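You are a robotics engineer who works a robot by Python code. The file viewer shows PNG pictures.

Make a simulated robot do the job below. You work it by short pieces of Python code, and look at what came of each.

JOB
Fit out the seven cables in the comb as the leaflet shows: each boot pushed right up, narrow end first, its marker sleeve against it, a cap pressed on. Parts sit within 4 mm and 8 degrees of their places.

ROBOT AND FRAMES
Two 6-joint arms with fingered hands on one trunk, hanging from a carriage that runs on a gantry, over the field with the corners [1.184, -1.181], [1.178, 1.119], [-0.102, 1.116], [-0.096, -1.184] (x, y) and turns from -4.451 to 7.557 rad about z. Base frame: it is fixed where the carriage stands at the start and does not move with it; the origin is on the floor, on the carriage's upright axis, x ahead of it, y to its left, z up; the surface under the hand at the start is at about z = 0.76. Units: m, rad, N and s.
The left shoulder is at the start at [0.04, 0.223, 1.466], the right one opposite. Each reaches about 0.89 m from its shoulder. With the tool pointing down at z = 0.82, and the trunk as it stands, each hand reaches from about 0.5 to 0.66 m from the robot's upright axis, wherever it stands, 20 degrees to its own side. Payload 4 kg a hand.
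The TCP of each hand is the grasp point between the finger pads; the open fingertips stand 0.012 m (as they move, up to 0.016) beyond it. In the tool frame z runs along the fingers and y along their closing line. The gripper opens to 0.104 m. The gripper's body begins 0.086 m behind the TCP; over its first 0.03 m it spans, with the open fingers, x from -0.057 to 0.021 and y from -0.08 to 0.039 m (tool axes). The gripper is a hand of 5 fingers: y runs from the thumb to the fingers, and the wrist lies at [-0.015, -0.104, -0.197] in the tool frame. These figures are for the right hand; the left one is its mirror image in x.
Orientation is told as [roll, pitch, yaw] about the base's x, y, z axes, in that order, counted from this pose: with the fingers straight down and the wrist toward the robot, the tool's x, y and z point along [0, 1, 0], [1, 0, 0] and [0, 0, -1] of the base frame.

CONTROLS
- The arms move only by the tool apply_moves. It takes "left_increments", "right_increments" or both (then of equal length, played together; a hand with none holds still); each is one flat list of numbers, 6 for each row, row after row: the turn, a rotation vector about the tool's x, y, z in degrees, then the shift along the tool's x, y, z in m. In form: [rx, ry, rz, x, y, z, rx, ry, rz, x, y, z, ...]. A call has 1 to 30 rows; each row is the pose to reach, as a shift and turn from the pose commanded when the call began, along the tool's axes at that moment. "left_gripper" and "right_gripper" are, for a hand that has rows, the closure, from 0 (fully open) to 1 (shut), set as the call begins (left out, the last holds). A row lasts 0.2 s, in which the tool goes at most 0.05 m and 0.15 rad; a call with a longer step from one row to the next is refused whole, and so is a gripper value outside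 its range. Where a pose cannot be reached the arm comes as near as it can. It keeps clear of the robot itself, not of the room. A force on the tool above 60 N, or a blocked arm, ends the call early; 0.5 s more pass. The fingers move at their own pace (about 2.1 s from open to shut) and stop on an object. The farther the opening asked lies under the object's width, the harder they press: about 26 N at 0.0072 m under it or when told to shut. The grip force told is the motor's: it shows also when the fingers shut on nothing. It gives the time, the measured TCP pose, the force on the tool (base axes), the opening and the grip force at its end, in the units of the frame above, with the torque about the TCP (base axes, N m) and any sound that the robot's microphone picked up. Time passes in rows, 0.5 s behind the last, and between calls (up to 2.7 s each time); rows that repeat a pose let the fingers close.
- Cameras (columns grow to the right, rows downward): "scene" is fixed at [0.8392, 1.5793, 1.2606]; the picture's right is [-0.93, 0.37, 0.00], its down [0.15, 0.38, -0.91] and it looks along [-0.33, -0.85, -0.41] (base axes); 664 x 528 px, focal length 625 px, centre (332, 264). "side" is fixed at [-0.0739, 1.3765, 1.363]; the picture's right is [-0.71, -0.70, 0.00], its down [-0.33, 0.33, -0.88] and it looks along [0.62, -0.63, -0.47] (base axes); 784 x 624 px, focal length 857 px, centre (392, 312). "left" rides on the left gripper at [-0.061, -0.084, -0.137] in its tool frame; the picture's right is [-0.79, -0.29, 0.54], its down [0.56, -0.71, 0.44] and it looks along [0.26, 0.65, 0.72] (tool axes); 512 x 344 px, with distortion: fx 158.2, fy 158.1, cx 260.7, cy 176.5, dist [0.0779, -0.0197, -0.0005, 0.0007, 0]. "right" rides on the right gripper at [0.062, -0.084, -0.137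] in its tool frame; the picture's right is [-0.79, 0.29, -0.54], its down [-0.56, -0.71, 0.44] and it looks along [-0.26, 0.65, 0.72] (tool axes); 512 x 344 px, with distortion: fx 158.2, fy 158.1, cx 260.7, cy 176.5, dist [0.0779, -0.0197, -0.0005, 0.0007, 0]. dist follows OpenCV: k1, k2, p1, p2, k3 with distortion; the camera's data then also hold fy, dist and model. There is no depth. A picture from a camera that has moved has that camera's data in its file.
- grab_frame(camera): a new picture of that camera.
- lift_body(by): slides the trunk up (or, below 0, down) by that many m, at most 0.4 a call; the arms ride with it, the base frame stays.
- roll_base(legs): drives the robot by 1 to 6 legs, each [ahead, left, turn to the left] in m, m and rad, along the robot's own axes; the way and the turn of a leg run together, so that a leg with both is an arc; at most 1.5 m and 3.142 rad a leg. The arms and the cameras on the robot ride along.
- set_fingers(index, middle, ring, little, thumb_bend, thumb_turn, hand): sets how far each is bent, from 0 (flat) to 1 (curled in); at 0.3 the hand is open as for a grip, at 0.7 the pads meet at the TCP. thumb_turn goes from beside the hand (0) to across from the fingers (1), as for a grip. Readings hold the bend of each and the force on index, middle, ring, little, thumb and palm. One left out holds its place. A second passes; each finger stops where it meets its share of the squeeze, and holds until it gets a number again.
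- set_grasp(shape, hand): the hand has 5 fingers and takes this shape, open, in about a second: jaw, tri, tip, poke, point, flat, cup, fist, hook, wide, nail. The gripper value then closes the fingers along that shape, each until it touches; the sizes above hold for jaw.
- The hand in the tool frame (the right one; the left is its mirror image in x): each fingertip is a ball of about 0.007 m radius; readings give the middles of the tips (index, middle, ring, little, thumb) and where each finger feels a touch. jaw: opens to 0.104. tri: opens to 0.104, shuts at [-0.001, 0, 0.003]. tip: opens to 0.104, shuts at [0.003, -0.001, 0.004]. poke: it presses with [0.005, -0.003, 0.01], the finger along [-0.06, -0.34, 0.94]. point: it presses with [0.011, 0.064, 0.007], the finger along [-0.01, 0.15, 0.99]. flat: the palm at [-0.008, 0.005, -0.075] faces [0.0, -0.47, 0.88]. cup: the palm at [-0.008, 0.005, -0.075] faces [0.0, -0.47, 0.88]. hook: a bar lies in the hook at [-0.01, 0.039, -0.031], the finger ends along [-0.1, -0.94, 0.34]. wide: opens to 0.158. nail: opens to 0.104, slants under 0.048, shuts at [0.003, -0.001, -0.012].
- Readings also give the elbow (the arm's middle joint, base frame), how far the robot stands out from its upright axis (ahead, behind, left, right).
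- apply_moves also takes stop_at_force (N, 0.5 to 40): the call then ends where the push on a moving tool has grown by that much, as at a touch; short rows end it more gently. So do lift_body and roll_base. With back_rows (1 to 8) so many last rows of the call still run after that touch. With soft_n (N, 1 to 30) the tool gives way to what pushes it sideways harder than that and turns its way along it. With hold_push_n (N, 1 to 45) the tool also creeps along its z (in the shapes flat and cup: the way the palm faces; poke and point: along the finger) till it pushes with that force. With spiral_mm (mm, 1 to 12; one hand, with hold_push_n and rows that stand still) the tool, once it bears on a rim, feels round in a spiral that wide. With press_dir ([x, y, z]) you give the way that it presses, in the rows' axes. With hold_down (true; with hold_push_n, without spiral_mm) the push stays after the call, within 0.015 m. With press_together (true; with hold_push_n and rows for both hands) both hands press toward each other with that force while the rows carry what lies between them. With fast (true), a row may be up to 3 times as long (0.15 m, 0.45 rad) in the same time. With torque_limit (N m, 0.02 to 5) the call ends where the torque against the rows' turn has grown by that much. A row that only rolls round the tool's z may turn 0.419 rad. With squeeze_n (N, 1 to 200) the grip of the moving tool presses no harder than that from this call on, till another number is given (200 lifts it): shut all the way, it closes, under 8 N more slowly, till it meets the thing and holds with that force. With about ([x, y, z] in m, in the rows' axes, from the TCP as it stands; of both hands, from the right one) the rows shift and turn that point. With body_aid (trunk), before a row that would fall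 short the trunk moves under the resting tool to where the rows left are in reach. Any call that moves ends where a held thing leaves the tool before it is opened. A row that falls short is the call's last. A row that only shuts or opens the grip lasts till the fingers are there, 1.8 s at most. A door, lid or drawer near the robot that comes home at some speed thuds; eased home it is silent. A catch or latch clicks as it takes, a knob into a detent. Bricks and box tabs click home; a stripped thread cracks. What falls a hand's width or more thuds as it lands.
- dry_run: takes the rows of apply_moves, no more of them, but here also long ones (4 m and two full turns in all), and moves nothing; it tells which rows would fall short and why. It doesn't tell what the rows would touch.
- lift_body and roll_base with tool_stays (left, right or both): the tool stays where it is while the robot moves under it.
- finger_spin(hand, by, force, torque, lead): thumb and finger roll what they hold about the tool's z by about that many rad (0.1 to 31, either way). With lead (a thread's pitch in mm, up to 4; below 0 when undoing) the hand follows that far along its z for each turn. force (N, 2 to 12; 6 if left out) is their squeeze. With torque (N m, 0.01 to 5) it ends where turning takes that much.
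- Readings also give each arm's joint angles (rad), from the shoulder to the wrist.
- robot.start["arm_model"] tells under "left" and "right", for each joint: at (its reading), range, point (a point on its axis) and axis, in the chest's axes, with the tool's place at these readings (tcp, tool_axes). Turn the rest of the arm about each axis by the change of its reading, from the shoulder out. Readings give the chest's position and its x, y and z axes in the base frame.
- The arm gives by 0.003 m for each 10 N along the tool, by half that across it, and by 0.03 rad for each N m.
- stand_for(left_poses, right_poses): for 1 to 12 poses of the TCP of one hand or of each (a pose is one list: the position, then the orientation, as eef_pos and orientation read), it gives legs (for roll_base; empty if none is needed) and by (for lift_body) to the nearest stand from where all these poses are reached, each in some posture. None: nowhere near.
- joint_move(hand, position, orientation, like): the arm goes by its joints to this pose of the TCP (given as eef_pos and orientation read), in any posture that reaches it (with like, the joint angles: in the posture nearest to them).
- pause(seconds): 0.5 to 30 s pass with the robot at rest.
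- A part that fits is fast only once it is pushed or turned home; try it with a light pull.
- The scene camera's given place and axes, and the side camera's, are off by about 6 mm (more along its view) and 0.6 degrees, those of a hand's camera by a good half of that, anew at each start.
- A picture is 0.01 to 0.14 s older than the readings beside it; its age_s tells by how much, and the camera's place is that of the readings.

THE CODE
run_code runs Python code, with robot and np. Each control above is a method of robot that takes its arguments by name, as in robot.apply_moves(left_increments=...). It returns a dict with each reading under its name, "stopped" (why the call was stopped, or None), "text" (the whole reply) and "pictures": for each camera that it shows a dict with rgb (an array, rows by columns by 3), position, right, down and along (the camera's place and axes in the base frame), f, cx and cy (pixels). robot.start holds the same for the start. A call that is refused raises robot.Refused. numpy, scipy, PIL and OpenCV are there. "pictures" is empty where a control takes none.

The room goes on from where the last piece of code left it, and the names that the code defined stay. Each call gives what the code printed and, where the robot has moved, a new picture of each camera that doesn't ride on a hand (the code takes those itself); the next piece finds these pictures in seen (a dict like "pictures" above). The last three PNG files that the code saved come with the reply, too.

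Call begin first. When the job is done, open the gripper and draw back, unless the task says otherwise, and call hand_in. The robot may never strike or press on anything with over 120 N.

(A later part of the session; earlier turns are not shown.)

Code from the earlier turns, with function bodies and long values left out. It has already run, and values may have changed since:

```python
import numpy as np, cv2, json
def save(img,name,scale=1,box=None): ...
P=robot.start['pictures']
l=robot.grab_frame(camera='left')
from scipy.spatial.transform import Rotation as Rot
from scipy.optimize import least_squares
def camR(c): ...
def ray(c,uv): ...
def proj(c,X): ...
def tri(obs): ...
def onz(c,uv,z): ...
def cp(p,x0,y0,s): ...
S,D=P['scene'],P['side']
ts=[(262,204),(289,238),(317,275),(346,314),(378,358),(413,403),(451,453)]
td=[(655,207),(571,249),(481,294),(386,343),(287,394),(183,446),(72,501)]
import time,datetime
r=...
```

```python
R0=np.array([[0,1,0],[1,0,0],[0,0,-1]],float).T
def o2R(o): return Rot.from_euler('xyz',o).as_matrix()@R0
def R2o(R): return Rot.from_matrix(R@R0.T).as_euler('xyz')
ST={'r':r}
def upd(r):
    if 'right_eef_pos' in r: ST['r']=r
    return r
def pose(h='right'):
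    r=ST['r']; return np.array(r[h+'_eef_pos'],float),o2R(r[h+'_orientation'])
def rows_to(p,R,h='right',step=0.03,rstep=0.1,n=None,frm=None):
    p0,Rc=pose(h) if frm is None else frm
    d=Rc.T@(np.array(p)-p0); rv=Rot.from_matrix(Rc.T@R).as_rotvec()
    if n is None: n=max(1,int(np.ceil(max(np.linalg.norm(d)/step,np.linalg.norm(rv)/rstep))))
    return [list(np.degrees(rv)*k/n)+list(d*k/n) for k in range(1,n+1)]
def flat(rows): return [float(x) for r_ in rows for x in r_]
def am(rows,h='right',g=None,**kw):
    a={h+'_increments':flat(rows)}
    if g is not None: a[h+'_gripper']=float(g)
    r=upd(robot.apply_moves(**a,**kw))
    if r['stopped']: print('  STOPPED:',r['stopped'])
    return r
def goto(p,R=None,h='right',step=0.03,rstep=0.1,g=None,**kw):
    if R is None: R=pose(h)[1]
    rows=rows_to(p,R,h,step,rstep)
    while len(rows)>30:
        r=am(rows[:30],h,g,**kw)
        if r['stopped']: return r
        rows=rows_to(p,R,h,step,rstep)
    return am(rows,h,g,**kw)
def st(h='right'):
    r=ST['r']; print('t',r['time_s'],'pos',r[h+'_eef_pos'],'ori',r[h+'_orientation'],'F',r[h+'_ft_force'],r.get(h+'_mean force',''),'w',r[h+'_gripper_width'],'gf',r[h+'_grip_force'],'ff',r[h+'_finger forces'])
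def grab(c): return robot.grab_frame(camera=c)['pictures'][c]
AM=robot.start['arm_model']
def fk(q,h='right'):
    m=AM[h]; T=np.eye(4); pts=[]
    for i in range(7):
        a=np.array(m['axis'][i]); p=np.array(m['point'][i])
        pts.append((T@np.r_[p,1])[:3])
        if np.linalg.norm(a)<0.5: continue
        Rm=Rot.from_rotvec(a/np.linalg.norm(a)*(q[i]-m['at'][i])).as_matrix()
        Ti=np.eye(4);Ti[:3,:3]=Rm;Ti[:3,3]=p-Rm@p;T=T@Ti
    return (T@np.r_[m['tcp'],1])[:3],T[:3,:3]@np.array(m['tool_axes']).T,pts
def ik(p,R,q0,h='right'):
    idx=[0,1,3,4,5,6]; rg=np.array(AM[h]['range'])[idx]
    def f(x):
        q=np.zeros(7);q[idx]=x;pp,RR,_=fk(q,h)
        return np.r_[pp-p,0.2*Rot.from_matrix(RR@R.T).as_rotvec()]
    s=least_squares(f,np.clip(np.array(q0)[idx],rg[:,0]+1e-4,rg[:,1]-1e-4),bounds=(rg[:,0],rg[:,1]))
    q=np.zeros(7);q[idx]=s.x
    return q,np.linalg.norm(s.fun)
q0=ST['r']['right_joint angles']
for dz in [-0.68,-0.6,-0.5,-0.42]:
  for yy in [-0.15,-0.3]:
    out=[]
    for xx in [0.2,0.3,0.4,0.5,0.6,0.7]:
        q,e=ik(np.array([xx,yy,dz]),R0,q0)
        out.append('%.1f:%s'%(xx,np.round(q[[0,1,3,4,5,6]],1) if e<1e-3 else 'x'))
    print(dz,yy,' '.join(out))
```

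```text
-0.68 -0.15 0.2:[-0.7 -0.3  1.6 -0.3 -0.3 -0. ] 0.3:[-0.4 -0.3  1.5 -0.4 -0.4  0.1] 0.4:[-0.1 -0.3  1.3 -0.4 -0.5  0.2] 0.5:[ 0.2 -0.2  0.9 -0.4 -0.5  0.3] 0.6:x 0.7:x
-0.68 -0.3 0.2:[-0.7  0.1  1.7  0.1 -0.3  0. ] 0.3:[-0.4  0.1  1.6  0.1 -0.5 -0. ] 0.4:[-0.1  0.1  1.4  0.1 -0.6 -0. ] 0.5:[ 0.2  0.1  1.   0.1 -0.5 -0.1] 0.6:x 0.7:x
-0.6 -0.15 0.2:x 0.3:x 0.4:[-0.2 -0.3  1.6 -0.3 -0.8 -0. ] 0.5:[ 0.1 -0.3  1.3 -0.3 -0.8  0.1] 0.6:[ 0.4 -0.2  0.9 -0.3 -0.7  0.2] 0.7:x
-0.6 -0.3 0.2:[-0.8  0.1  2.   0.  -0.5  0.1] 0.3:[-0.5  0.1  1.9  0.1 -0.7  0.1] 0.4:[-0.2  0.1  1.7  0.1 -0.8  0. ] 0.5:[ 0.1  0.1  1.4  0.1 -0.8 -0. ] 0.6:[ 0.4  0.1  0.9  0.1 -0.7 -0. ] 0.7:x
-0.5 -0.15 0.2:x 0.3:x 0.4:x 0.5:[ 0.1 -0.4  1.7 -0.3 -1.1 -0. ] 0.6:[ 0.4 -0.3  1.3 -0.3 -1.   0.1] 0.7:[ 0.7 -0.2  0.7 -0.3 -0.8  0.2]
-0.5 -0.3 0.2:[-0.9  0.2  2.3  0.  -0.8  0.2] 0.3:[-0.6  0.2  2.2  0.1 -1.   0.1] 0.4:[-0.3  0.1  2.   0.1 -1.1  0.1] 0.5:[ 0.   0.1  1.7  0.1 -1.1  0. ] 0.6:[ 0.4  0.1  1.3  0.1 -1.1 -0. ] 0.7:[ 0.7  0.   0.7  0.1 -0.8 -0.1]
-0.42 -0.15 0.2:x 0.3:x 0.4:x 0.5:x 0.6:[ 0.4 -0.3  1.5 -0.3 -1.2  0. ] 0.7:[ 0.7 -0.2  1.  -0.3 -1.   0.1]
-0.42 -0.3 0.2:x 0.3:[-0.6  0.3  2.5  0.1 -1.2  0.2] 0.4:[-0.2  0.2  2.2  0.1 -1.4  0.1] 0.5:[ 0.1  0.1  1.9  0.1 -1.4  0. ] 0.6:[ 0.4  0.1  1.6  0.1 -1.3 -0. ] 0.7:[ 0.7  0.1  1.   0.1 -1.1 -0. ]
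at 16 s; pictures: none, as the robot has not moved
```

```python
r=upd(robot.set_grasp(shape='tri',hand='right'))
print(robot.dry_run(left_increments=flat(rows_to([0.50,0.42,1.25],o2R([0,-0.6,0]),'left',n=3)))['text'])
goto([0.50,0.42,1.25],o2R([0,-0.6,0]),'left'); st('left')
goto([0.5,-0.33,1.12],R0); st()
def base_pose():
    r=ST['r']; c=np.array(r['chest position']); ax=np.array(r['chest axes'])
    return c,np.arctan2(ax[0][1],ax[0][0])
def roll_to(x,y,th=None,**kw):
    c,h=base_pose(); d=np.array([x,y])-c[:2]
    a=d@[np.cos(h),np.sin(h)]; l=d@[-np.sin(h),np.cos(h)]
    legs=[[float(a),float(l),0.0]] if np.hypot(a,l)>0.002 else []
    if th is not None:
        dt=(th-h+np.pi)%(2*np.pi)-np.pi
        if abs(dt)>0.003: legs.append([0,0,float(dt)])
    if not legs: return ST['r']
    r=upd(robot.roll_base(legs=legs,**kw))
    if r['stopped']: print('  STOPPED:',r['stopped'])
    return r
r=roll_to(0.25,-0.12,np.pi/2); print(r['text'])
```

```text
left hand would fall short: row 1, 2, 3 (row 1: the arm can't take that pose from this posture; short by 0.071 m and 0.157 rad; the last pose is in reach with the trunk moved by 0.05 m; with body_aid the robot looks for a place from which the rows are in reach)
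left fingertips at the last pose, as now bent (base frame): [[0.549, 0.409, 1.28], [0.551, 0.43, 1.28], [0.549, 0.451, 1.283], [0.535, 0.475, 1.296], [0.452, 0.42, 1.215]]
t 17.7 pos [0.3598, 0.4518, 1.0288] ori [0.001, -0.056, 0.0] F [-1.0, 0.0, -0.2]  w 0.1038 gf 0.0 ff [0.0, 0.1, 0.0, 0.0, 0.0, 0.1]
t 19.1 pos [0.5007, -0.3293, 1.1182] ori [-0.002, -0.002, 0.001] F [1.0, 1.1, 0.1]  w 0.1034 gf 0.0 ff [0.0, 0.0, 0.0, 0.2, 0.1, 0.0]
time_s: 24.7
left_eef_pos: [-0.2058, 0.2411, 1.0271]
left_orientation: [0.0, -0.057, 1.57]
left_ft_force: [0.6, -0.5, 1.4]
left_moment: [0.02, -0.02, 0.02]
left_gripper_width: 0.1038
left_grip_force: 0.0
left_shape: jaw
left_bend: [0.3, 0.3, 0.3, 0.3, 0.3, 0.98]
left_finger forces: [0.0, 0.0, 0.0, 0.0, 0.0, 0.0]
left_fingertips: [[-0.0114, 0.0575, 0.0028], [0.0092, 0.0583, 0.0039], [0.0306, 0.0591, 0.0], [0.0552, 0.0542, -0.0183], [-0.0001, -0.0595, 0.0015]]
left_joint angles: [-0.911, 1.358, 0.0, 1.998, -0.103, -0.419, 1.452]
left_elbow: [-0.3096, -0.1176, 1.3963]
right_eef_pos: [0.5766, 0.3829, 1.1196]
right_orientation: [-0.004, 0.001, 1.57]
right_ft_force: [0.4, 0.2, 0.2]
right_moment: [-0.04, -0.02, 0.02]
right_gripper_width: 0.1034
right_grip_force: 0.1
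right_shape: tri
right_bend: [0.3, 0.3, 0.95, 0.96, 0.3, 0.98]
right_finger forces: [0.1, 0.1, 0.0, 0.0, 0.0, 0.0]
right_fingertips: [[0.0114, 0.0585, 0.0033], [-0.0096, 0.0594, 0.0037], [-0.0258, -0.0076, -0.0555], [-0.0423, -0.0104, -0.0614], [0.0005, -0.0579, 0.0021]]
right_joint angles: [0.185, 0.264, 0.0, 2.066, 0.234, -1.593, 0.124]
right_elbow: [0.5596, 0.0096, 1.1455]
trunk travel left (down, up): [-0.639, 0.161]
robot x, y, heading: [0.2468, -0.1173, 1.571]
stands out: [0.578, 0.094, 0.632, 0.39]
chest position: [0.2482, -0.118, 1.4666]
chest axes: [[-0.0006, 1.0, 0.0], [-1.0, -0.0006, 0.0001], [0.0001, 0.0, 1.0]]
at 25 s; pictures: scene, side
```

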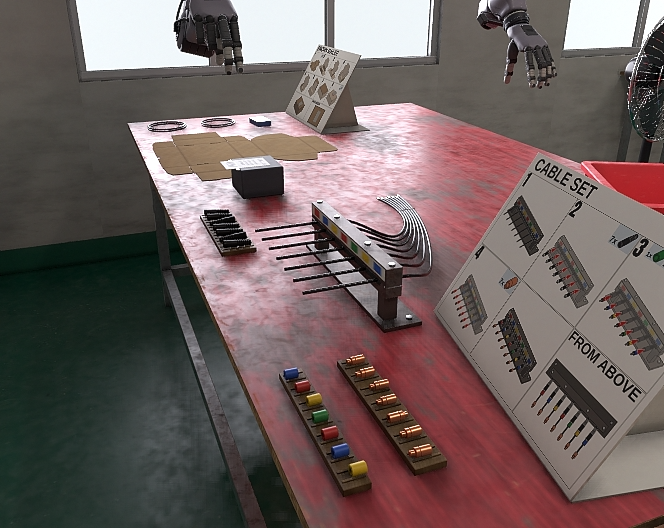

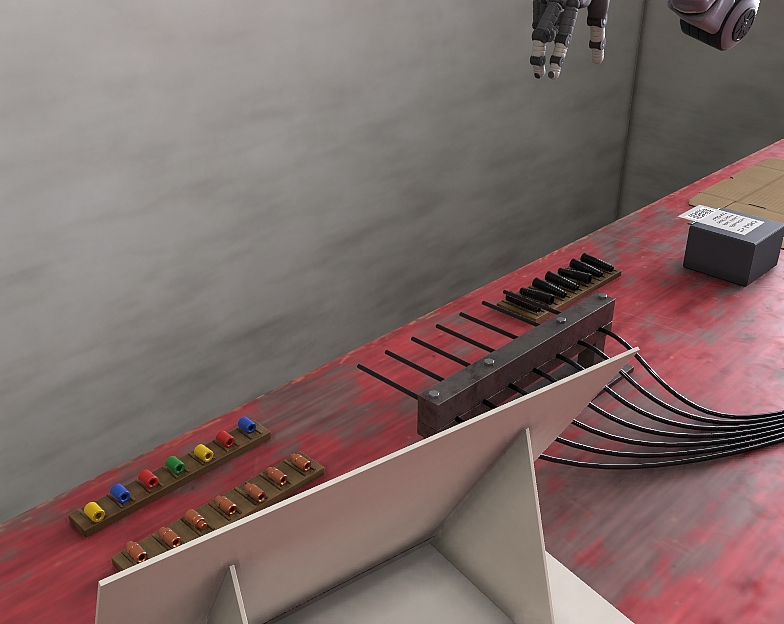

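```python
def chest2base(p,R):
    c=np.array(ST['r']['chest position']); A=np.array(ST['r']['chest axes']).T
    return c+A@p, A@R
for q in [[0.2,0.3,0,2.1,0.0,-0.9,0],[0.0,0.3,0,2.3,0.0,-0.5,0],[0.3,0.2,0,2.2,0.0,-0.9,0]]:
    p,R,pts=fk(q,'left'); print(p,R2o(R),pts[3])
q=[0.2,0.3,0,2.1,0.0,-0.9,0]
p,R,_=fk(q,'left'); pb,Rb=chest2base(p,R); print(pb,R2o(Rb))
r=upd(robot.joint_move(hand='left',position=list(pb),orientation=list(R2o(Rb)),like=q)); st('left'); print(r['left_joint angles'],r['left_elbow'],r['stopped'])
```

```text
[ 0.594   0.3652 -0.1922] [ 0.3966 -0.7231 -0.2088] [ 0.135   0.3247 -0.3162]
[ 0.5434  0.3114 -0.1247] [ 0.6527 -1.0627 -0.5887] [ 0.0703  0.3247 -0.3288]
[ 0.5966  0.3253 -0.105 ] [ 0.325  -0.9345 -0.2047] [ 0.1686  0.2914 -0.3133]
[-0.1173  0.4758  1.2744] [ 0.3967 -0.7231  1.3625]
t 27.2 pos [-0.1173, 0.4758, 1.2747] ori [0.396, -0.719, 1.365] F [-0.3, -0.5, 0.4]  w 0.1038 gf 0.0 ff [0.1, 0.1, 0.1, 0.0, 0.0, 0.0]
[-0.874, 2.313, 0.0, 1.997, -0.478, -1.082, 2.445] [-0.2286, 0.1224, 1.5936] None
at 27 s; pictures: scene, side
```

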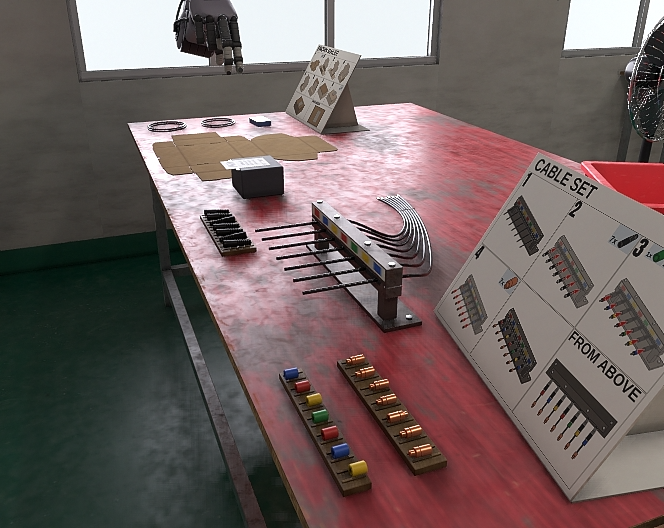

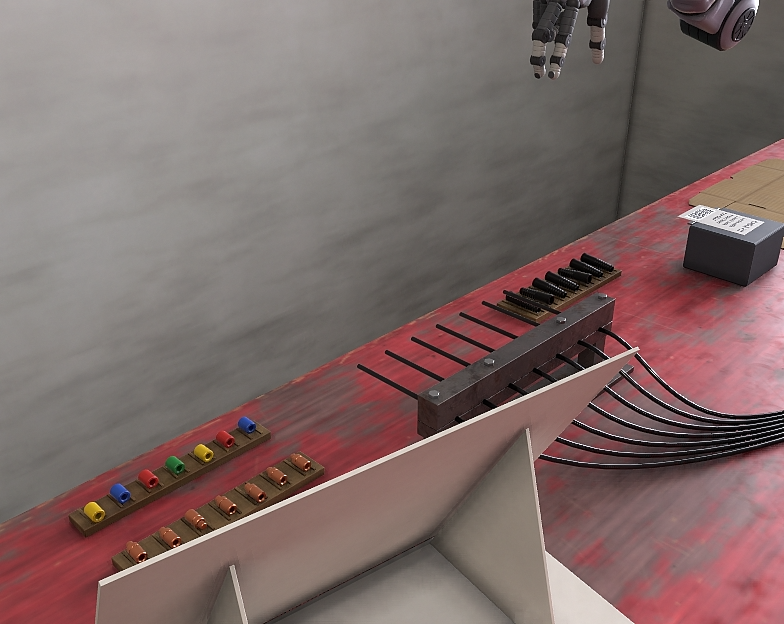

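```python
RW=o2R([0,0,np.pi/2])
upd(robot.lift_body(by=-0.1))
SH={}
def shot(name,cams=('right',)):
    r=ST['r']
    d={'r':r,'p':pose()[0],'R':pose()[1]}
    for c in cams: d[c]=grab(c)
    SH[name]=d; return d
goto([0.66,0.30,0.90],RW,g=0.7); st(); shot('b1',('right','scene','side'))
goto([0.66,0.30,0.83],RW); st(); shot('b2',('right','scene','side'))
goto([0.66,0.40,0.83],RW); st(); shot('b3',('right','scene','side'))
for k in ['b1','b2','b3']: save(SH[k]['right'],k+'.png',2.5)
```

```text
t 31.3 pos [0.6595, 0.3021, 0.8975] ori [-0.002, 0.001, 1.57] F [0.5, -0.6, 0.5]  w 0.0333 gf 0.0 ff [0.0, 0.1, 0.0, 0.0, 0.1, 0.0]
t 32.3 pos [0.6594, 0.2985, 0.8305] ori [-0.002, 0.001, 1.57] F [-0.7, 0.4, -0.5]  w 0.0333 gf 0.0 ff [0.0, 0.0, 0.1, 0.0, 0.1, 0.0]
t 33.5 pos [0.6598, 0.4007, 0.8319] ori [0.003, 0.002, 1.574] F [-1.5, 0.5, 0.6]  w 0.0333 gf 0.0 ff [0.0, 0.0, 0.0, 0.0, 0.0, 0.1]
at 33 s; pictures: scene, side, b1.png, b2.png, b3.png
```

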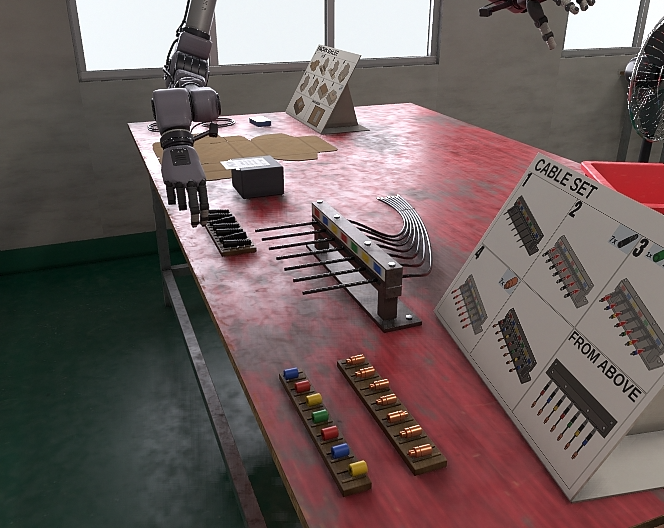

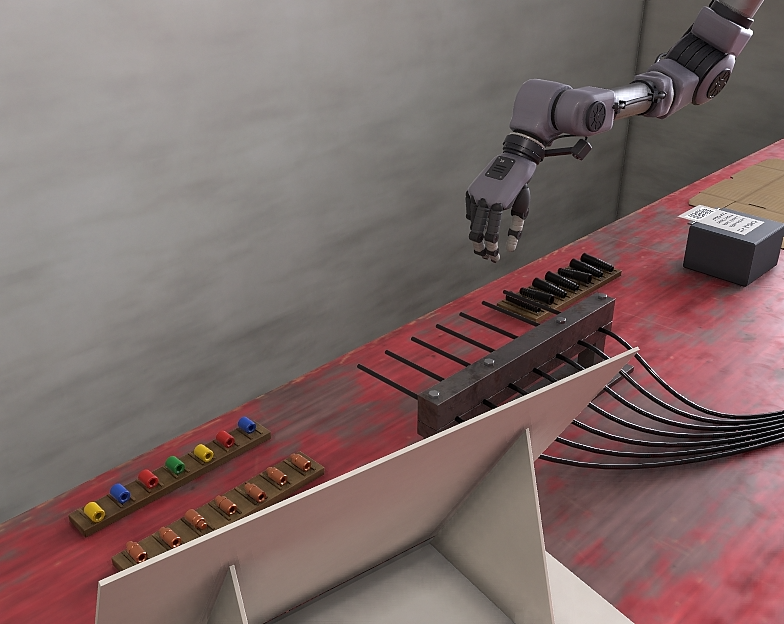

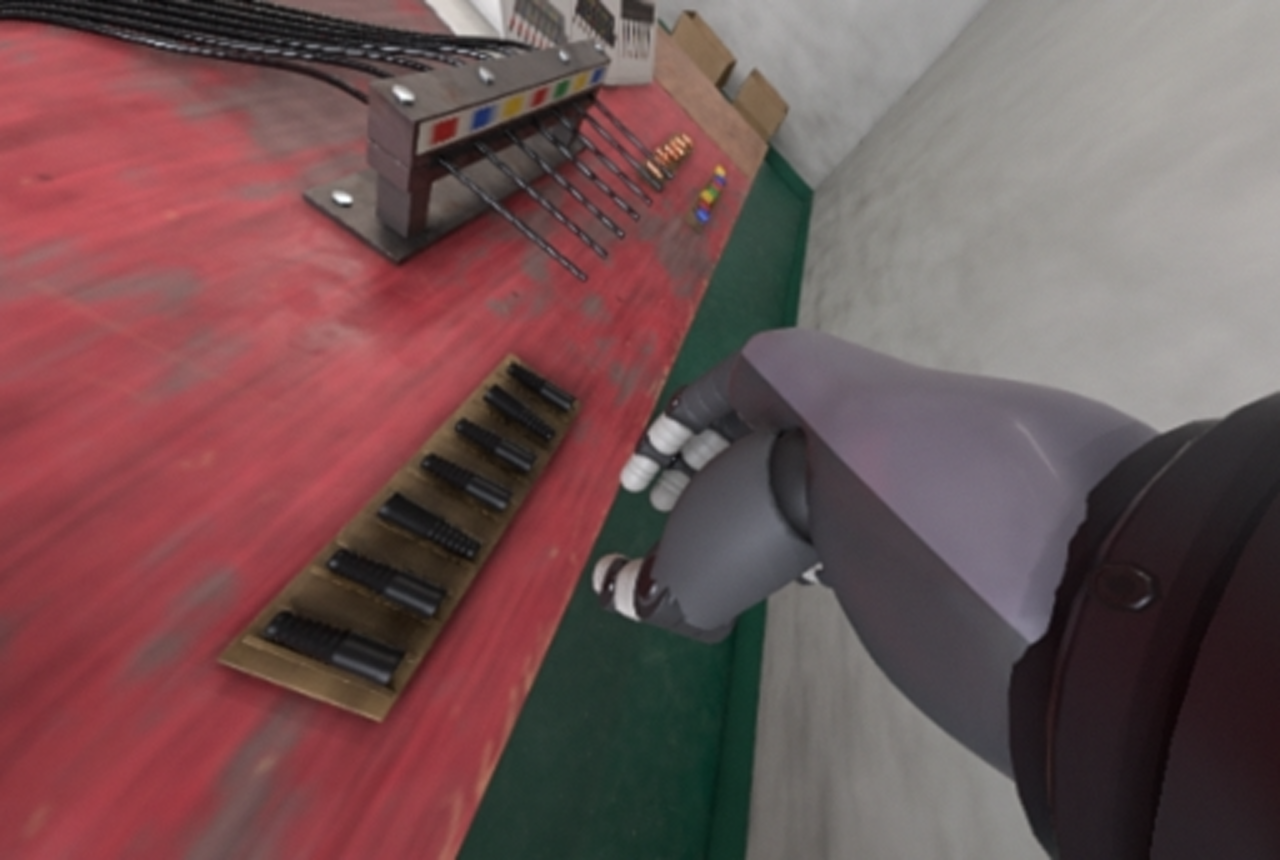

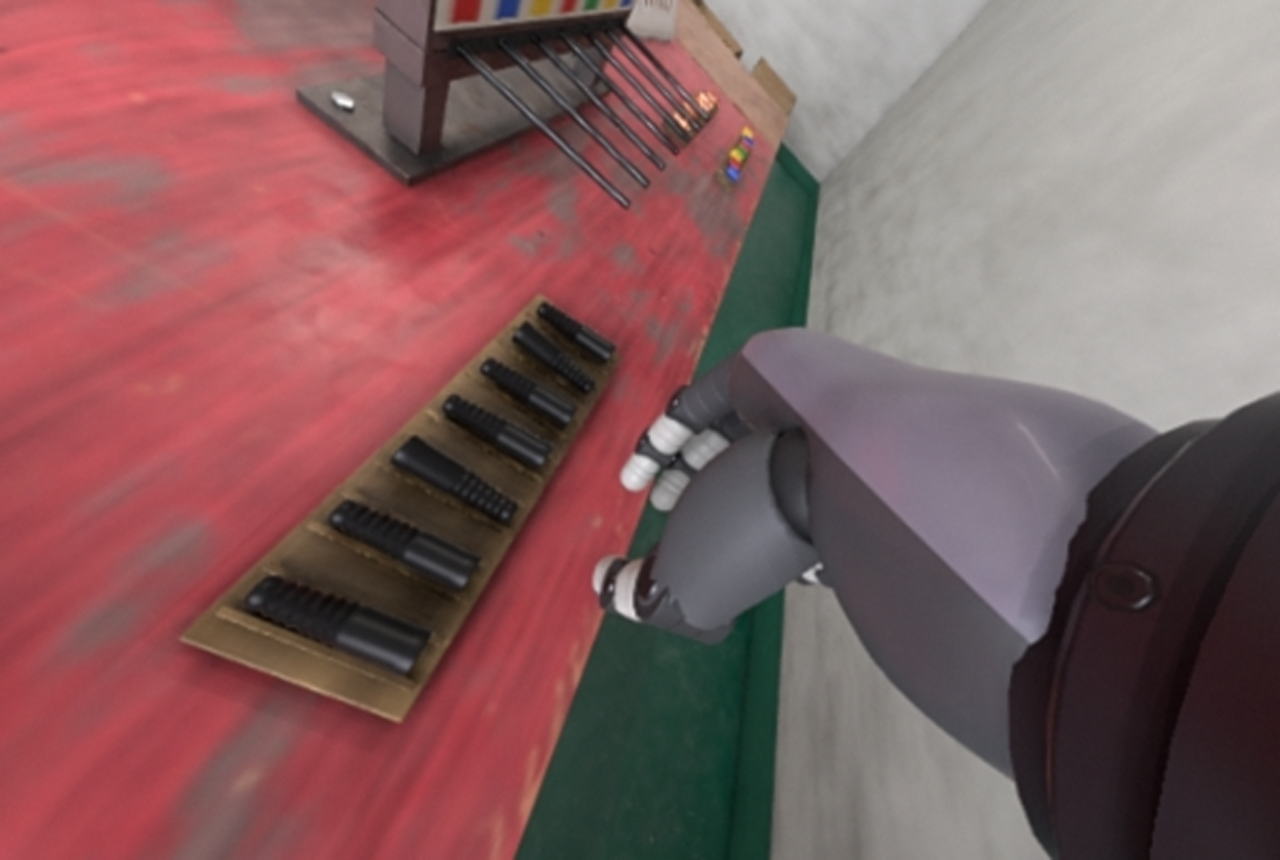

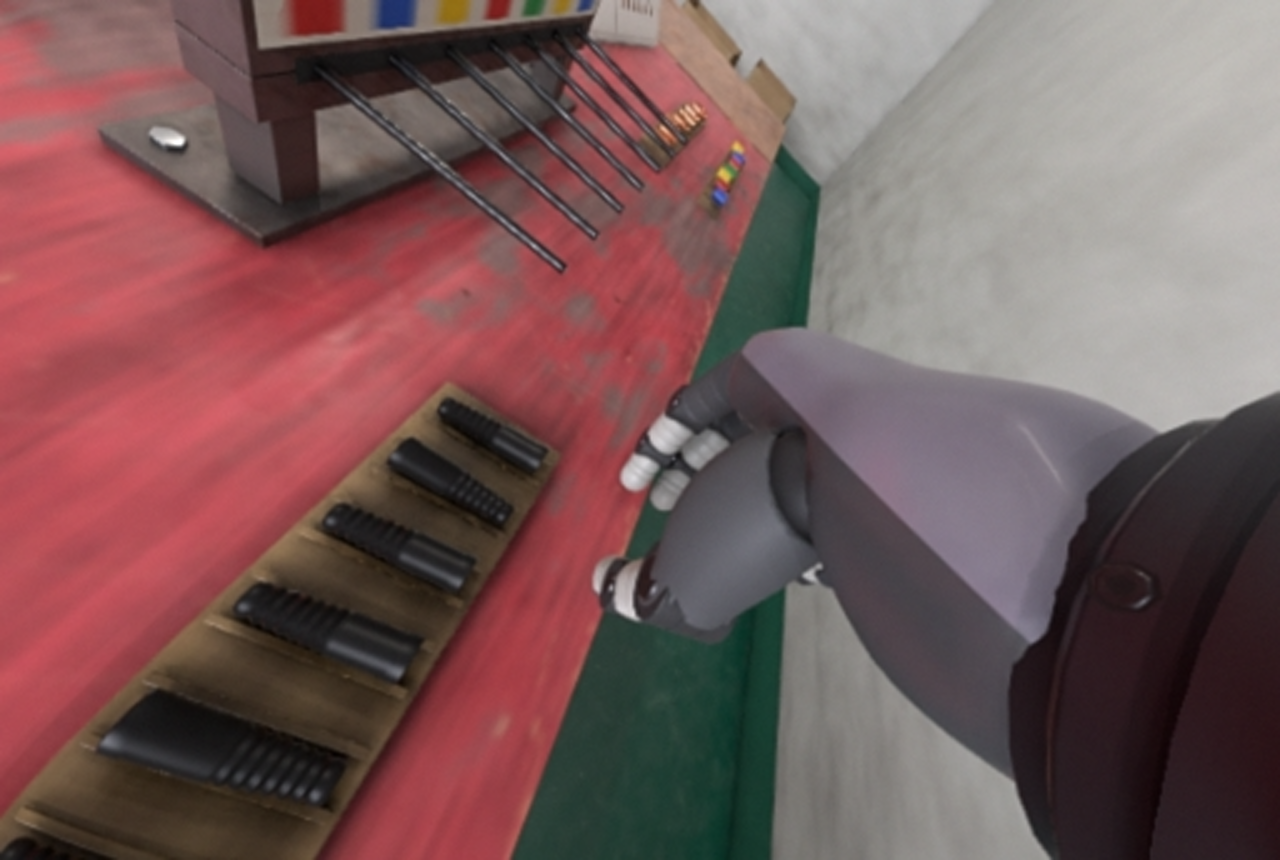

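```python
goto([0.64,0.38,0.92],RW)
roll_to(0.25,0.12)
def Rw(yaw=0,tilt=0,roll=0):
    # yaw about base z, tilt about base y, roll about base x (deg)
    return Rot.from_euler('xyz',[roll,tilt,yaw],degrees=True).as_matrix()@RW
views=[([0.63,0.55,0.87],Rw()),([0.62,0.65,0.86],Rw()),([0.62,0.74,0.86],Rw()),([0.56,0.70,0.92],Rw()),([0.56,0.60,0.92],Rw(30)),([0.62,0.60,0.90],Rw(45)),([0.60,0.60,0.92],Rw(-25)),([0.58,0.58,0.92],Rw(0,25)),([0.60,0.58,0.92],Rw(0,-20)),([0.60,0.56,0.92],Rw(0,0,-20)),([0.60,0.56,0.92],Rw(0,0,25))]
for i,(p,R) in enumerate(views):
    goto(p,R); upd(robot.pause(seconds=0.5)); st(); shot('c%d'%i,('right','scene','side'))
def mosaic(ims,cols,name,scale=1):
    ims=[i['rgb'] if isinstance(i,dict) else i for i in ims]
    h=max(i.shape[0] for i in ims); w=max(i.shape[1] for i in ims)
    rows=(len(ims)+cols-1)//cols; M=np.zeros((rows*h,cols*w,3),np.uint8)
    for k,i in enumerate(ims): M[(k//cols)*h:(k//cols)*h+i.shape[0],(k%cols)*w:(k%cols)*w+i.shape[1]]=i
    save(M,name,scale)
mosaic([SH['c%d'%i]['right'] for i in range(11)],3,'m.png')
```

```text
t 39.1 pos [0.6318, 0.5511, 0.8702] ori [0.004, 0.001, 1.568] F [-0.9, 0.0, 0.5] [-0.13, -0.21, 0.25] w 0.0333 gf 0.0 ff [0.0, 0.0, 0.1, 0.0, 0.0, 0.1]
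t 40.8 pos [0.6194, 0.6479, 0.8607] ori [-0.007, -0.003, 1.571] F [0.3, -0.2, -1.1] [0.08, 0.14, 0.3] w 0.0333 gf 0.1 ff [0.1, 0.1, 0.1, 0.0, 0.0, 0.0]
t 42.5 pos [0.6183, 0.7413, 0.8598] ori [0.0, 0.0, 1.573] F [-0.1, 0.0, -0.5] [0.05, 0.5, 0.24] w 0.0333 gf 0.1 ff [0.0, 0.2, 0.0, 0.0, 0.1, 0.0]
t 44.3 pos [0.561, 0.7002, 0.9193] ori [-0.001, 0.002, 1.574] F [0.2, 0.1, 0.3] [0.08, -0.08, 0.15] w 0.0333 gf 0.2 ff [0.0, 0.1, 0.1, 0.0, 0.1, 0.0]
t 46.5 pos [0.5593, 0.5989, 0.9218] ori [0.002, 0.0, 2.1] F [-0.8, -0.3, 0.6] [-0.38, -0.07, 0.03] w 0.0333 gf 0.1 ff [0.1, 0.1, 0.1, 0.1, 0.0, 0.0]
t 48.0 pos [0.6211, 0.6004, 0.8983] ori [-0.004, -0.002, 2.351] F [0.1, -0.1, 0.5] [0.01, 0.22, 0.16] w 0.0333 gf 0.0 ff [0.0, 0.0, 0.0, 0.0, 0.0, 0.0]
t 51.5 pos [0.5994, 0.6002, 0.9201] ori [-0.001, 0.001, 1.136] F [0.0, 0.0, -0.6] [-0.24, 0.16, 0.09] w 0.0333 gf 0.1 ff [0.0, 0.0, 0.1, 0.0, 0.0, 0.0]
t 53.9 pos [0.5807, 0.5799, 0.9204] ori [0.439, 0.0, 1.566] F [0.0, 0.1, 0.9] [0.29, 0.21, -0.31] w 0.0333 gf 0.0 ff [0.1, 0.0, 0.0, 0.0, 0.0, 0.1]
t 56.4 pos [0.5995, 0.5809, 0.9188] ori [-0.349, 0.004, 1.572] F [-0.2, 0.1, 0.1] [0.05, 0.23, 0.13] w 0.0333 gf 0.0 ff [0.0, 0.0, 0.1, 0.0, 0.1, 0.0]
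t 58.3 pos [0.6006, 0.5596, 0.9207] ori [-0.005, 0.346, 1.572] F [-0.4, 0.0, -0.5] [-0.21, 0.53, 0.38] w 0.0333 gf 0.1 ff [0.1, 0.1, 0.0, 0.1, 0.0, 0.0]
t 60.8 pos [0.6002, 0.5597, 0.9201] ori [0.006, -0.433, 1.57] F [-0.4, 0.2, 1.3] [-0.12, 0.13, -0.04] w 0.0333 gf 0.1 ff [0.0, 0.0, 0.0, 0.0, 0.0, 0.0]
at 61 s; pictures: scene, side, m.png
```

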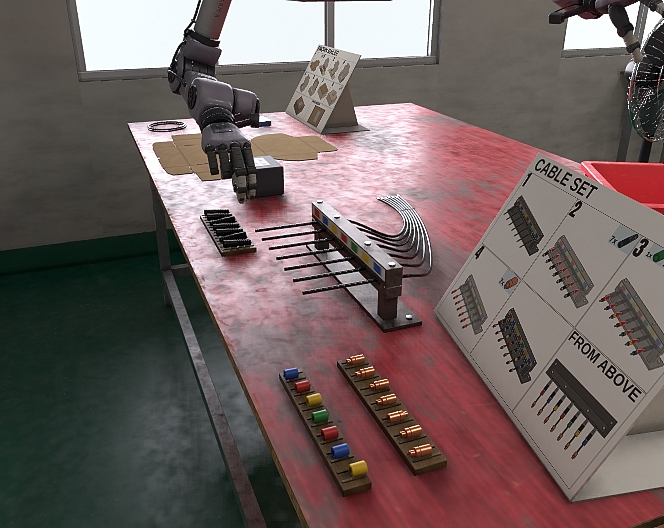

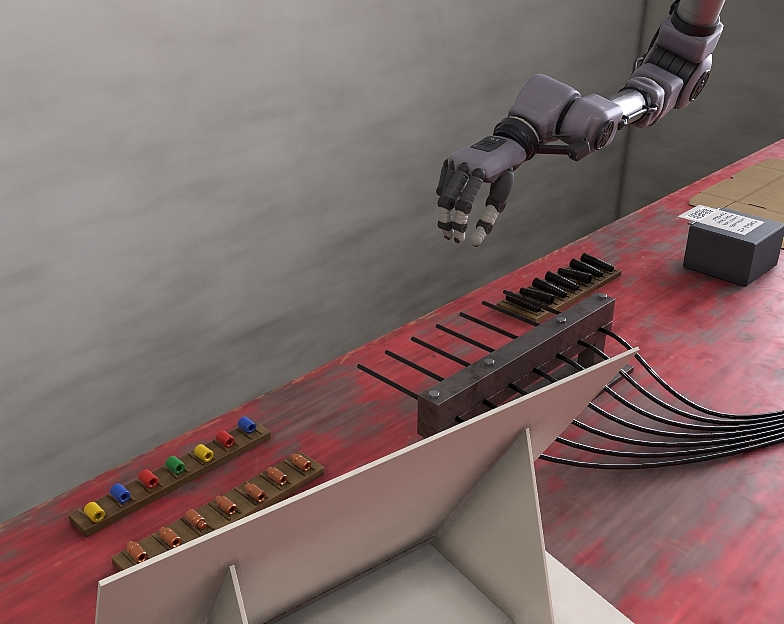

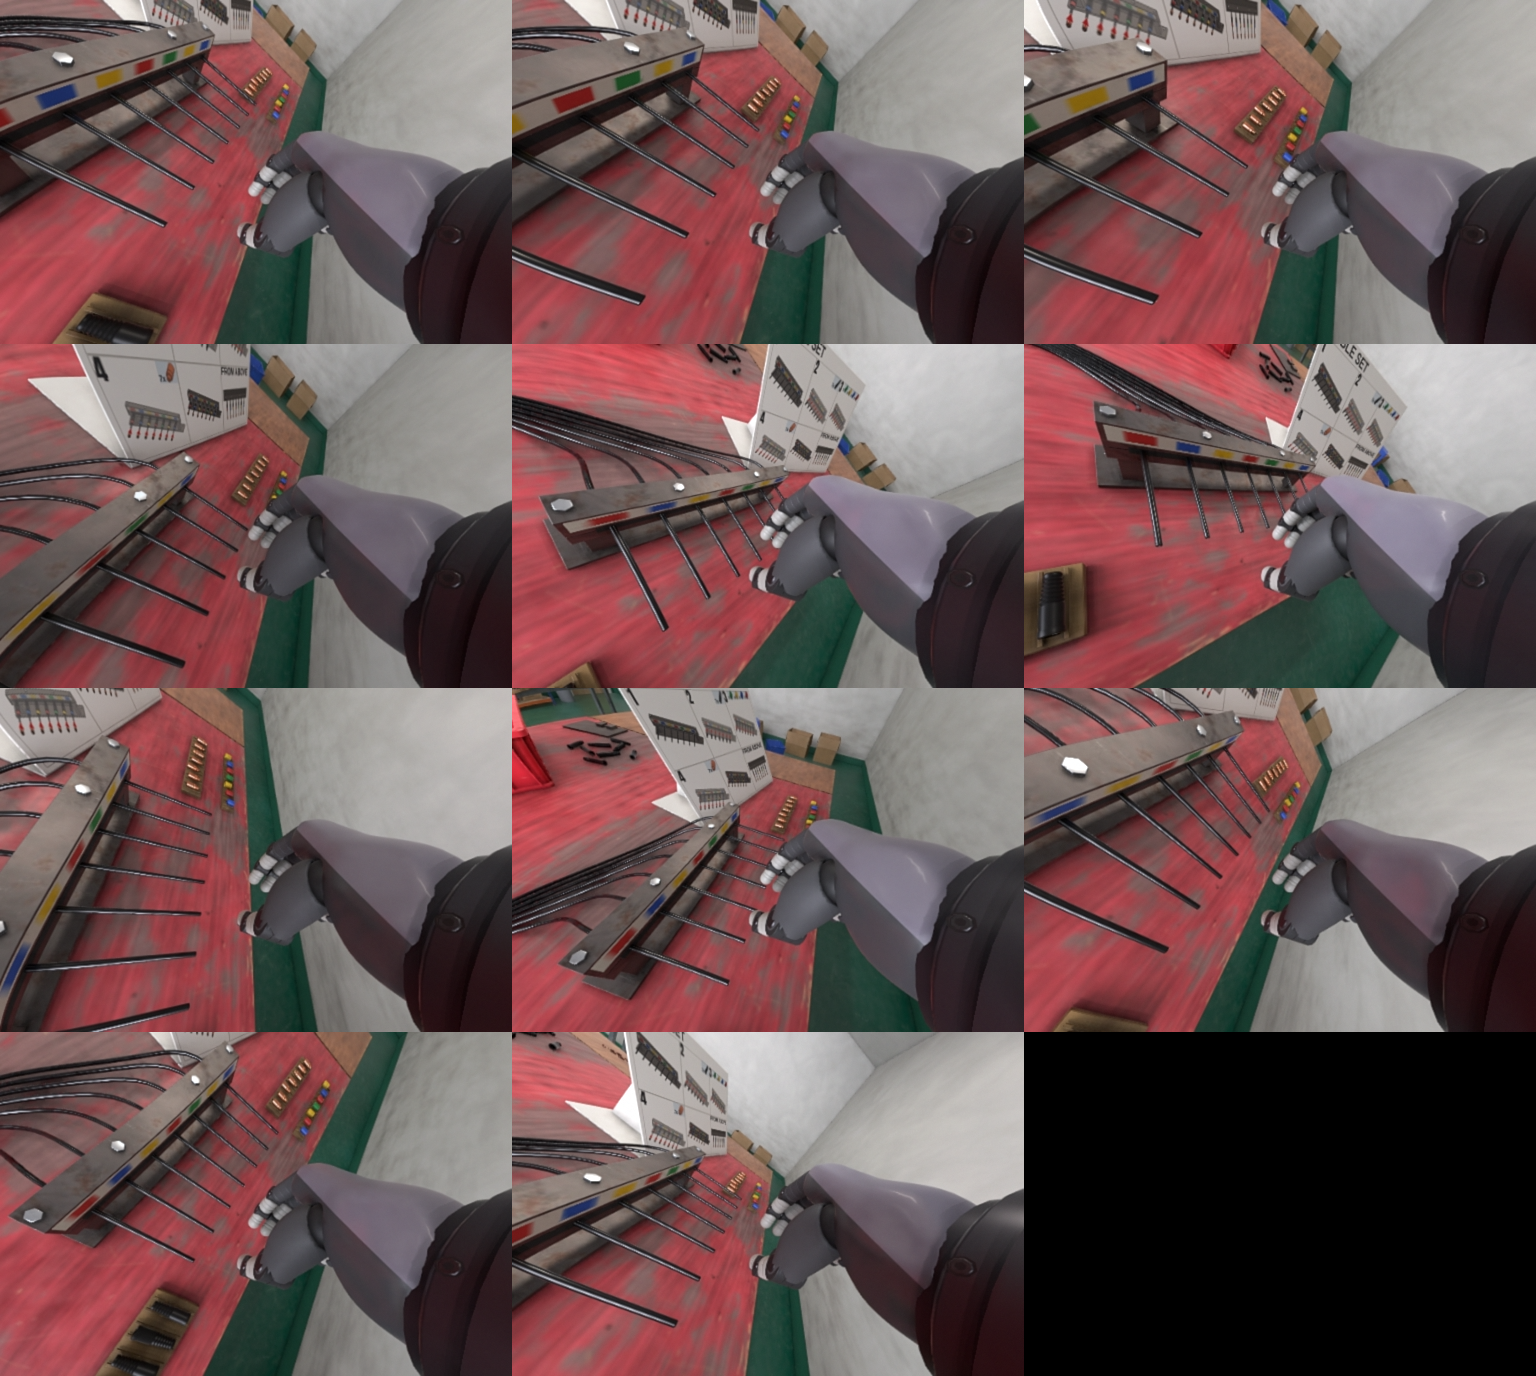

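```python
for k,d in SH.items():
    c=d['right']; r=d['r']
    pc=d['R'].T@(c['position']-d['p']); Rc=d['R'].T@camR(c)
    if k=='b1': Rc0=Rc
    p,R,_=fk(r['right_joint angles']); A=np.array(r['chest axes']).T; pb=np.array(r['chest position'])+A@p; Rb=A@R
    print(k,pc*1000,Rot.from_matrix(Rc@Rc0.T).as_rotvec()*1000,'fk',(pb-d['p'])*1000,Rot.from_matrix(Rb@d['R'].T).as_rotvec()*1000,r['chest position'])
```

```text
b1 [  61.5565  -84.9872 -138.0385] [0. 0. 0.] fk [-1.087  -0.5304  1.6667] [0.9316 2.1246 0.474 ] [0.2474, -0.119, 1.3664]
b2 [  61.0602  -83.2856 -136.8392] [ 1.1536 -0.4756 -0.0384] fk [-0.8169  0.5015  0.9743] [0.4385 2.518  1.4558] [0.2475, -0.119, 1.3664]
b3 [  61.2826  -85.4786 -136.3461] [-0.2459 -1.7959  1.0889] fk [-0.0559  0.1276  0.3852] [ 1.8827  0.2121 -2.6752] [0.2476, -0.1191, 1.3664]
c0 [  60.0111  -84.8037 -136.7763] [-0.8772 -5.4069 -1.0529] fk [1.2134 0.5265 1.0849] [ 3.0745 -3.8653  3.9178] [0.2509, 0.1236, 1.3661]
c1 [  62.2751  -83.2845 -134.7897] [-1.2589 -3.1934  0.2052] fk [0.0407 2.1708 0.5965] [1.4642 0.1354 1.0744] [0.2509, 0.1236, 1.3661]
c2 [  61.4865  -84.5647 -135.3   ] [ 1.6739 -4.9818 -1.961 ] fk [ 0.9848  0.3205 -0.0709] [-1.7302 -2.771   0.0322] [0.2509, 0.1236, 1.3661]
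c3 [  61.3346  -84.5751 -135.7925] [ 0.2547 -5.665  -0.2181] fk [-0.8844  0.4557 -0.9118] [ 0.264  -0.8183 -0.1398] [0.2496, 0.1232, 1.3651]
c4 [  61.3175  -83.3866 -134.5776] [-0.0296 -4.1869  2.2205] fk [-0.6048  0.5307 -2.6085] [-0.244   0.1893 -0.8414] [0.2496, 0.1232, 1.3651]
c5 [  61.3846  -84.3386 -136.0156] [ 3.1117 -4.4572 -3.0403] fk [0.2187 0.869  0.001 ] [-1.0745 -3.0921  1.6681] [0.2496, 0.1232, 1.3651]
c6 [  61.5725  -84.2556 -135.6775] [ 0.8076 -1.4986 -1.6405] fk [-0.4988  1.0427 -0.7746] [ 3.0023  0.6186 -0.7556] [0.2496, 0.1232, 1.3651]
c7 [  62.8465  -84.1962 -136.2032] [ 0.1063 -0.2407 -0.3284] fk [-0.6331  0.3328 -0.6925] [ 0.1646 -0.5818  1.3397] [0.2496, 0.1232, 1.3651]
c8 [  61.5732  -84.5054 -136.9759] [ 2.5618 -3.1697 -0.5662] fk [-0.7456 -0.3944 -0.2746] [-2.4308 -0.2404 -2.2176] [0.2496, 0.1232, 1.3651]
c9 [  62.3602  -84.7404 -136.2297] [-0.4792 -2.2167  0.4598] fk [-0.8164 -0.3043 -0.4779] [1.4561 0.033  0.0589] [0.2496, 0.1232, 1.3651]
c10 [  64.0104  -84.2236 -135.9392] [ 0.1603 -6.9919  1.5243] fk [-1.9093  0.8377 -0.9045] [ 1.9121 -2.116  -1.7099] [0.2496, 0.1232, 1.3651]
at 61 s; pictures: none, as the robot has not moved
```

```python
goto([0.62,0.58,0.90],RW)
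c0=grab('right'); p0=pose()[0]
for k,d in enumerate([[0,0,0]]*2+[[0,0.0005,0]]*4+[[0,-0.0005,0]]*4+[[0,0,0.0005]]*3+[[0.0005,0,0]]*3):
    r=am([[0,0,0]+d]); c=grab('right')
    print(d,(c['position']-c0['position'])*1000,Rot.from_matrix(camR(c)@camR(c0).T).as_rotvec()*1000,(pose()[0]-p0)*1000,r['right_joint angles'])
```

```text
[0, 0, 0] [-0.1  0.2  0.1] [ 1.3251 -0.7652 -0.1234] [-0.1  0.3  0.3] [-0.096, 0.382, 0.0, 1.934, 0.298, -1.168, 0.145]
[0, 0, 0] [-0.2  0.1 -0.1] [ 1.7242 -0.8772 -0.3267] [-0.1  0.2  0.2] [-0.096, 0.382, 0.0, 1.934, 0.297, -1.168, 0.145]
[0, 0.0005, 0] [-1.   0.6 -1.7] [ 2.0003  0.5182 -0.5743] [1.5 1.1 0.8] [-0.094, 0.382, 0.0, 1.93, 0.298, -1.168, 0.143]
[0, 0.0005, 0] [-1.   0.5 -1.7] [ 2.0003  0.4824 -0.6067] [1.5 1.  0.8] [-0.094, 0.382, 0.0, 1.93, 0.298, -1.168, 0.143]
[0, 0.0005, 0] [-0.4  1.8 -2.2] [ 3.8628 -1.684  -0.3113] [0.4 2.3 0.7] [-0.091, 0.38, 0.0, 1.929, 0.297, -1.168, 0.141]
[0, 0.0005, 0] [-0.4  1.7 -2.2] [ 4.3386 -1.3711 -0.239 ] [0.3 2.3 0.8] [-0.091, 0.38, 0.0, 1.929, 0.297, -1.168, 0.141]
[0, -0.0005, 0] [-0.4  1.7 -2.2] [ 4.1791 -1.5773 -0.2233] [0.4 2.2 0.8] [-0.091, 0.38, 0.0, 1.929, 0.297, -1.168, 0.141]
[0, -0.0005, 0] [-0.4  1.7 -2.2] [ 4.1082 -1.6053 -0.2363] [0.4 2.2 0.8] [-0.091, 0.38, 0.0, 1.929, 0.297, -1.168, 0.141]
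[0, -0.0005, 0] [-0.4  0.6 -0.6] [ 4.1218 -1.1089  0.1304] [-0.1  2.   1.5] [-0.094, 0.38, 0.0, 1.932, 0.297, -1.168, 0.143]
[0, -0.0005, 0] [-0.3  0.7 -0.6] [ 4.1428 -0.9568  0.1131] [-0.1  2.1  1.5] [-0.094, 0.38, 0.0, 1.932, 0.297, -1.168, 0.143]
[0, 0, 0.0005] [-0.3  0.7 -0.6] [ 4.0033 -0.9324  0.0721] [-0.1  2.1  1.4] [-0.094, 0.38, 0.0, 1.932, 0.297, -1.168, 0.143]
[0, 0, 0.0005] [ 0.2  0.2 -1.3] [ 2.9113 -1.4394  0.6541] [-0.8  0.4 -1.9] [-0.094, 0.379, 0.0, 1.929, 0.297, -1.164, 0.141]
[0, 0, 0.0005] [-0.7  0.8 -2.8] [ 3.5703 -0.0071  0.5653] [-0.5  2.  -2. ] [-0.094, 0.377, 0.0, 1.925, 0.295, -1.162, 0.141]
[0.0005, 0, 0] [-0.7  0.8 -2.8] [ 3.5703 -0.0071  0.5653] [-0.5  2.  -2. ] [-0.094, 0.377, 0.0, 1.925, 0.295, -1.162, 0.141]
[0.0005, 0, 0] [-1.9 -0.1 -2.5] [ 3.6157 -0.9079  0.6617] [-1.5  1.  -1.4] [-0.094, 0.374, 0.0, 1.925, 0.291, -1.164, 0.14]
[0.0005, 0, 0] [-1.7 -0.1 -2.5] [ 3.6026 -0.9471  0.7011] [-1.3  0.9 -1.4] [-0.093, 0.374, 0.0, 1.925, 0.291, -1.164, 0.14]
at 68 s; pictures: scene, side
```

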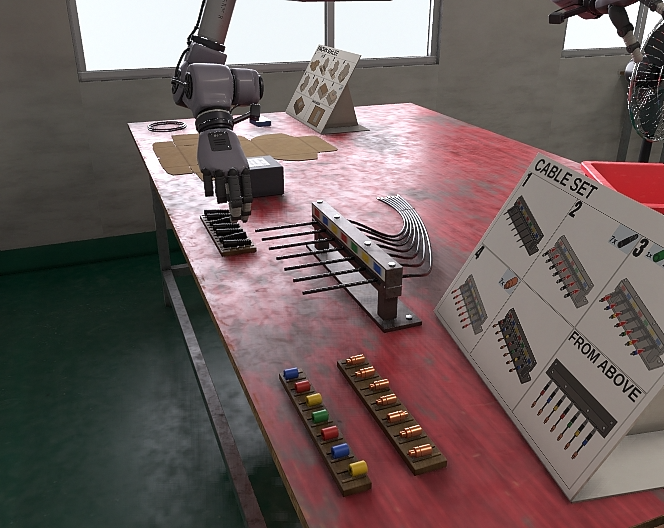

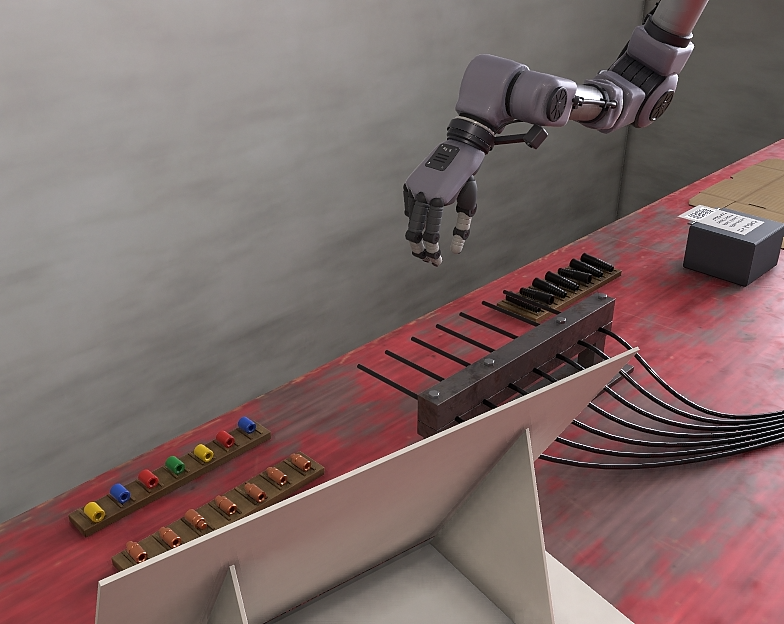

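```python
goto([0.64,0.58,0.93],RW)
roll_to(0.28,0.48)
views=[([0.66,0.90,0.87],Rw()),([0.66,0.98,0.83],Rw()),([0.66,1.07,0.83],Rw()),([0.58,1.07,0.83],Rw()),([0.58,0.97,0.83],Rw()),([0.60,1.0,0.88],Rw(35)),([0.55,0.98,0.93],Rw(45,30))]
for i,(p,R) in enumerate(views):
    goto(p,R); upd(robot.pause(seconds=0.5)); st(); shot('s%d'%i,('right','scene','side'))
mosaic([SH['s%d'%i]['right'] for i in range(6)],2,'m.png',1.5)
save(SH['s6']['right'],'n.png',3)
```

```text
t 73.0 pos [0.6594, 0.8981, 0.8691] ori [-0.002, 0.003, 1.567] F [0.3, -0.2, 0.0] [0.05, -0.11, -0.2] w 0.0333 gf 0.0 ff [0.0, 0.1, 0.0, 0.1, 0.0, 0.0]
t 74.7 pos [0.6591, 0.9813, 0.8314] ori [0.0, -0.002, 1.574] F [0.4, -0.4, -0.9] [-0.25, 0.38, 0.1] w 0.0333 gf 0.1 ff [0.0, 0.1, 0.1, 0.0, 0.0, 0.0]
t 76.2 pos [0.6619, 1.0697, 0.83] ori [0.0, -0.002, 1.574] F [-0.1, 0.3, 0.5] [0.1, -0.16, 0.14] w 0.0333 gf 0.0 ff [0.0, 0.0, 0.0, 0.0, 0.1, 0.0]
t 77.7 pos [0.579, 1.0711, 0.8288] ori [0.001, -0.002, 1.567] F [-0.2, 0.0, 0.8] [-0.66, 0.49, 0.05] w 0.0333 gf 0.0 ff [0.0, 0.0, 0.0, 0.0, 0.0, 0.0]
t 79.4 pos [0.5799, 0.9693, 0.8302] ori [0.003, 0.003, 1.573] F [-0.3, 0.3, -0.2] [0.51, 0.1, -0.04] w 0.0333 gf 0.1 ff [0.0, 0.0, 0.0, 0.0, 0.1, 0.0]
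t 81.7 pos [0.5997, 1.0019, 0.8808] ori [-0.001, 0.004, 2.181] F [-0.6, -1.1, 0.6] [0.09, -0.07, -0.41] w 0.0333 gf 0.2 ff [0.0, 0.0, 0.0, 0.1, 0.1, 0.1]
t 83.8 pos [0.5501, 0.9778, 0.9307] ori [0.524, 0.001, 2.355] F [-0.6, 0.5, -0.3] [0.01, -0.11, -0.21] w 0.0333 gf 0.1 ff [0.1, 0.0, 0.0, 0.0, 0.0, 0.0]
at 84 s; pictures: scene, side, m.png, n.png
```

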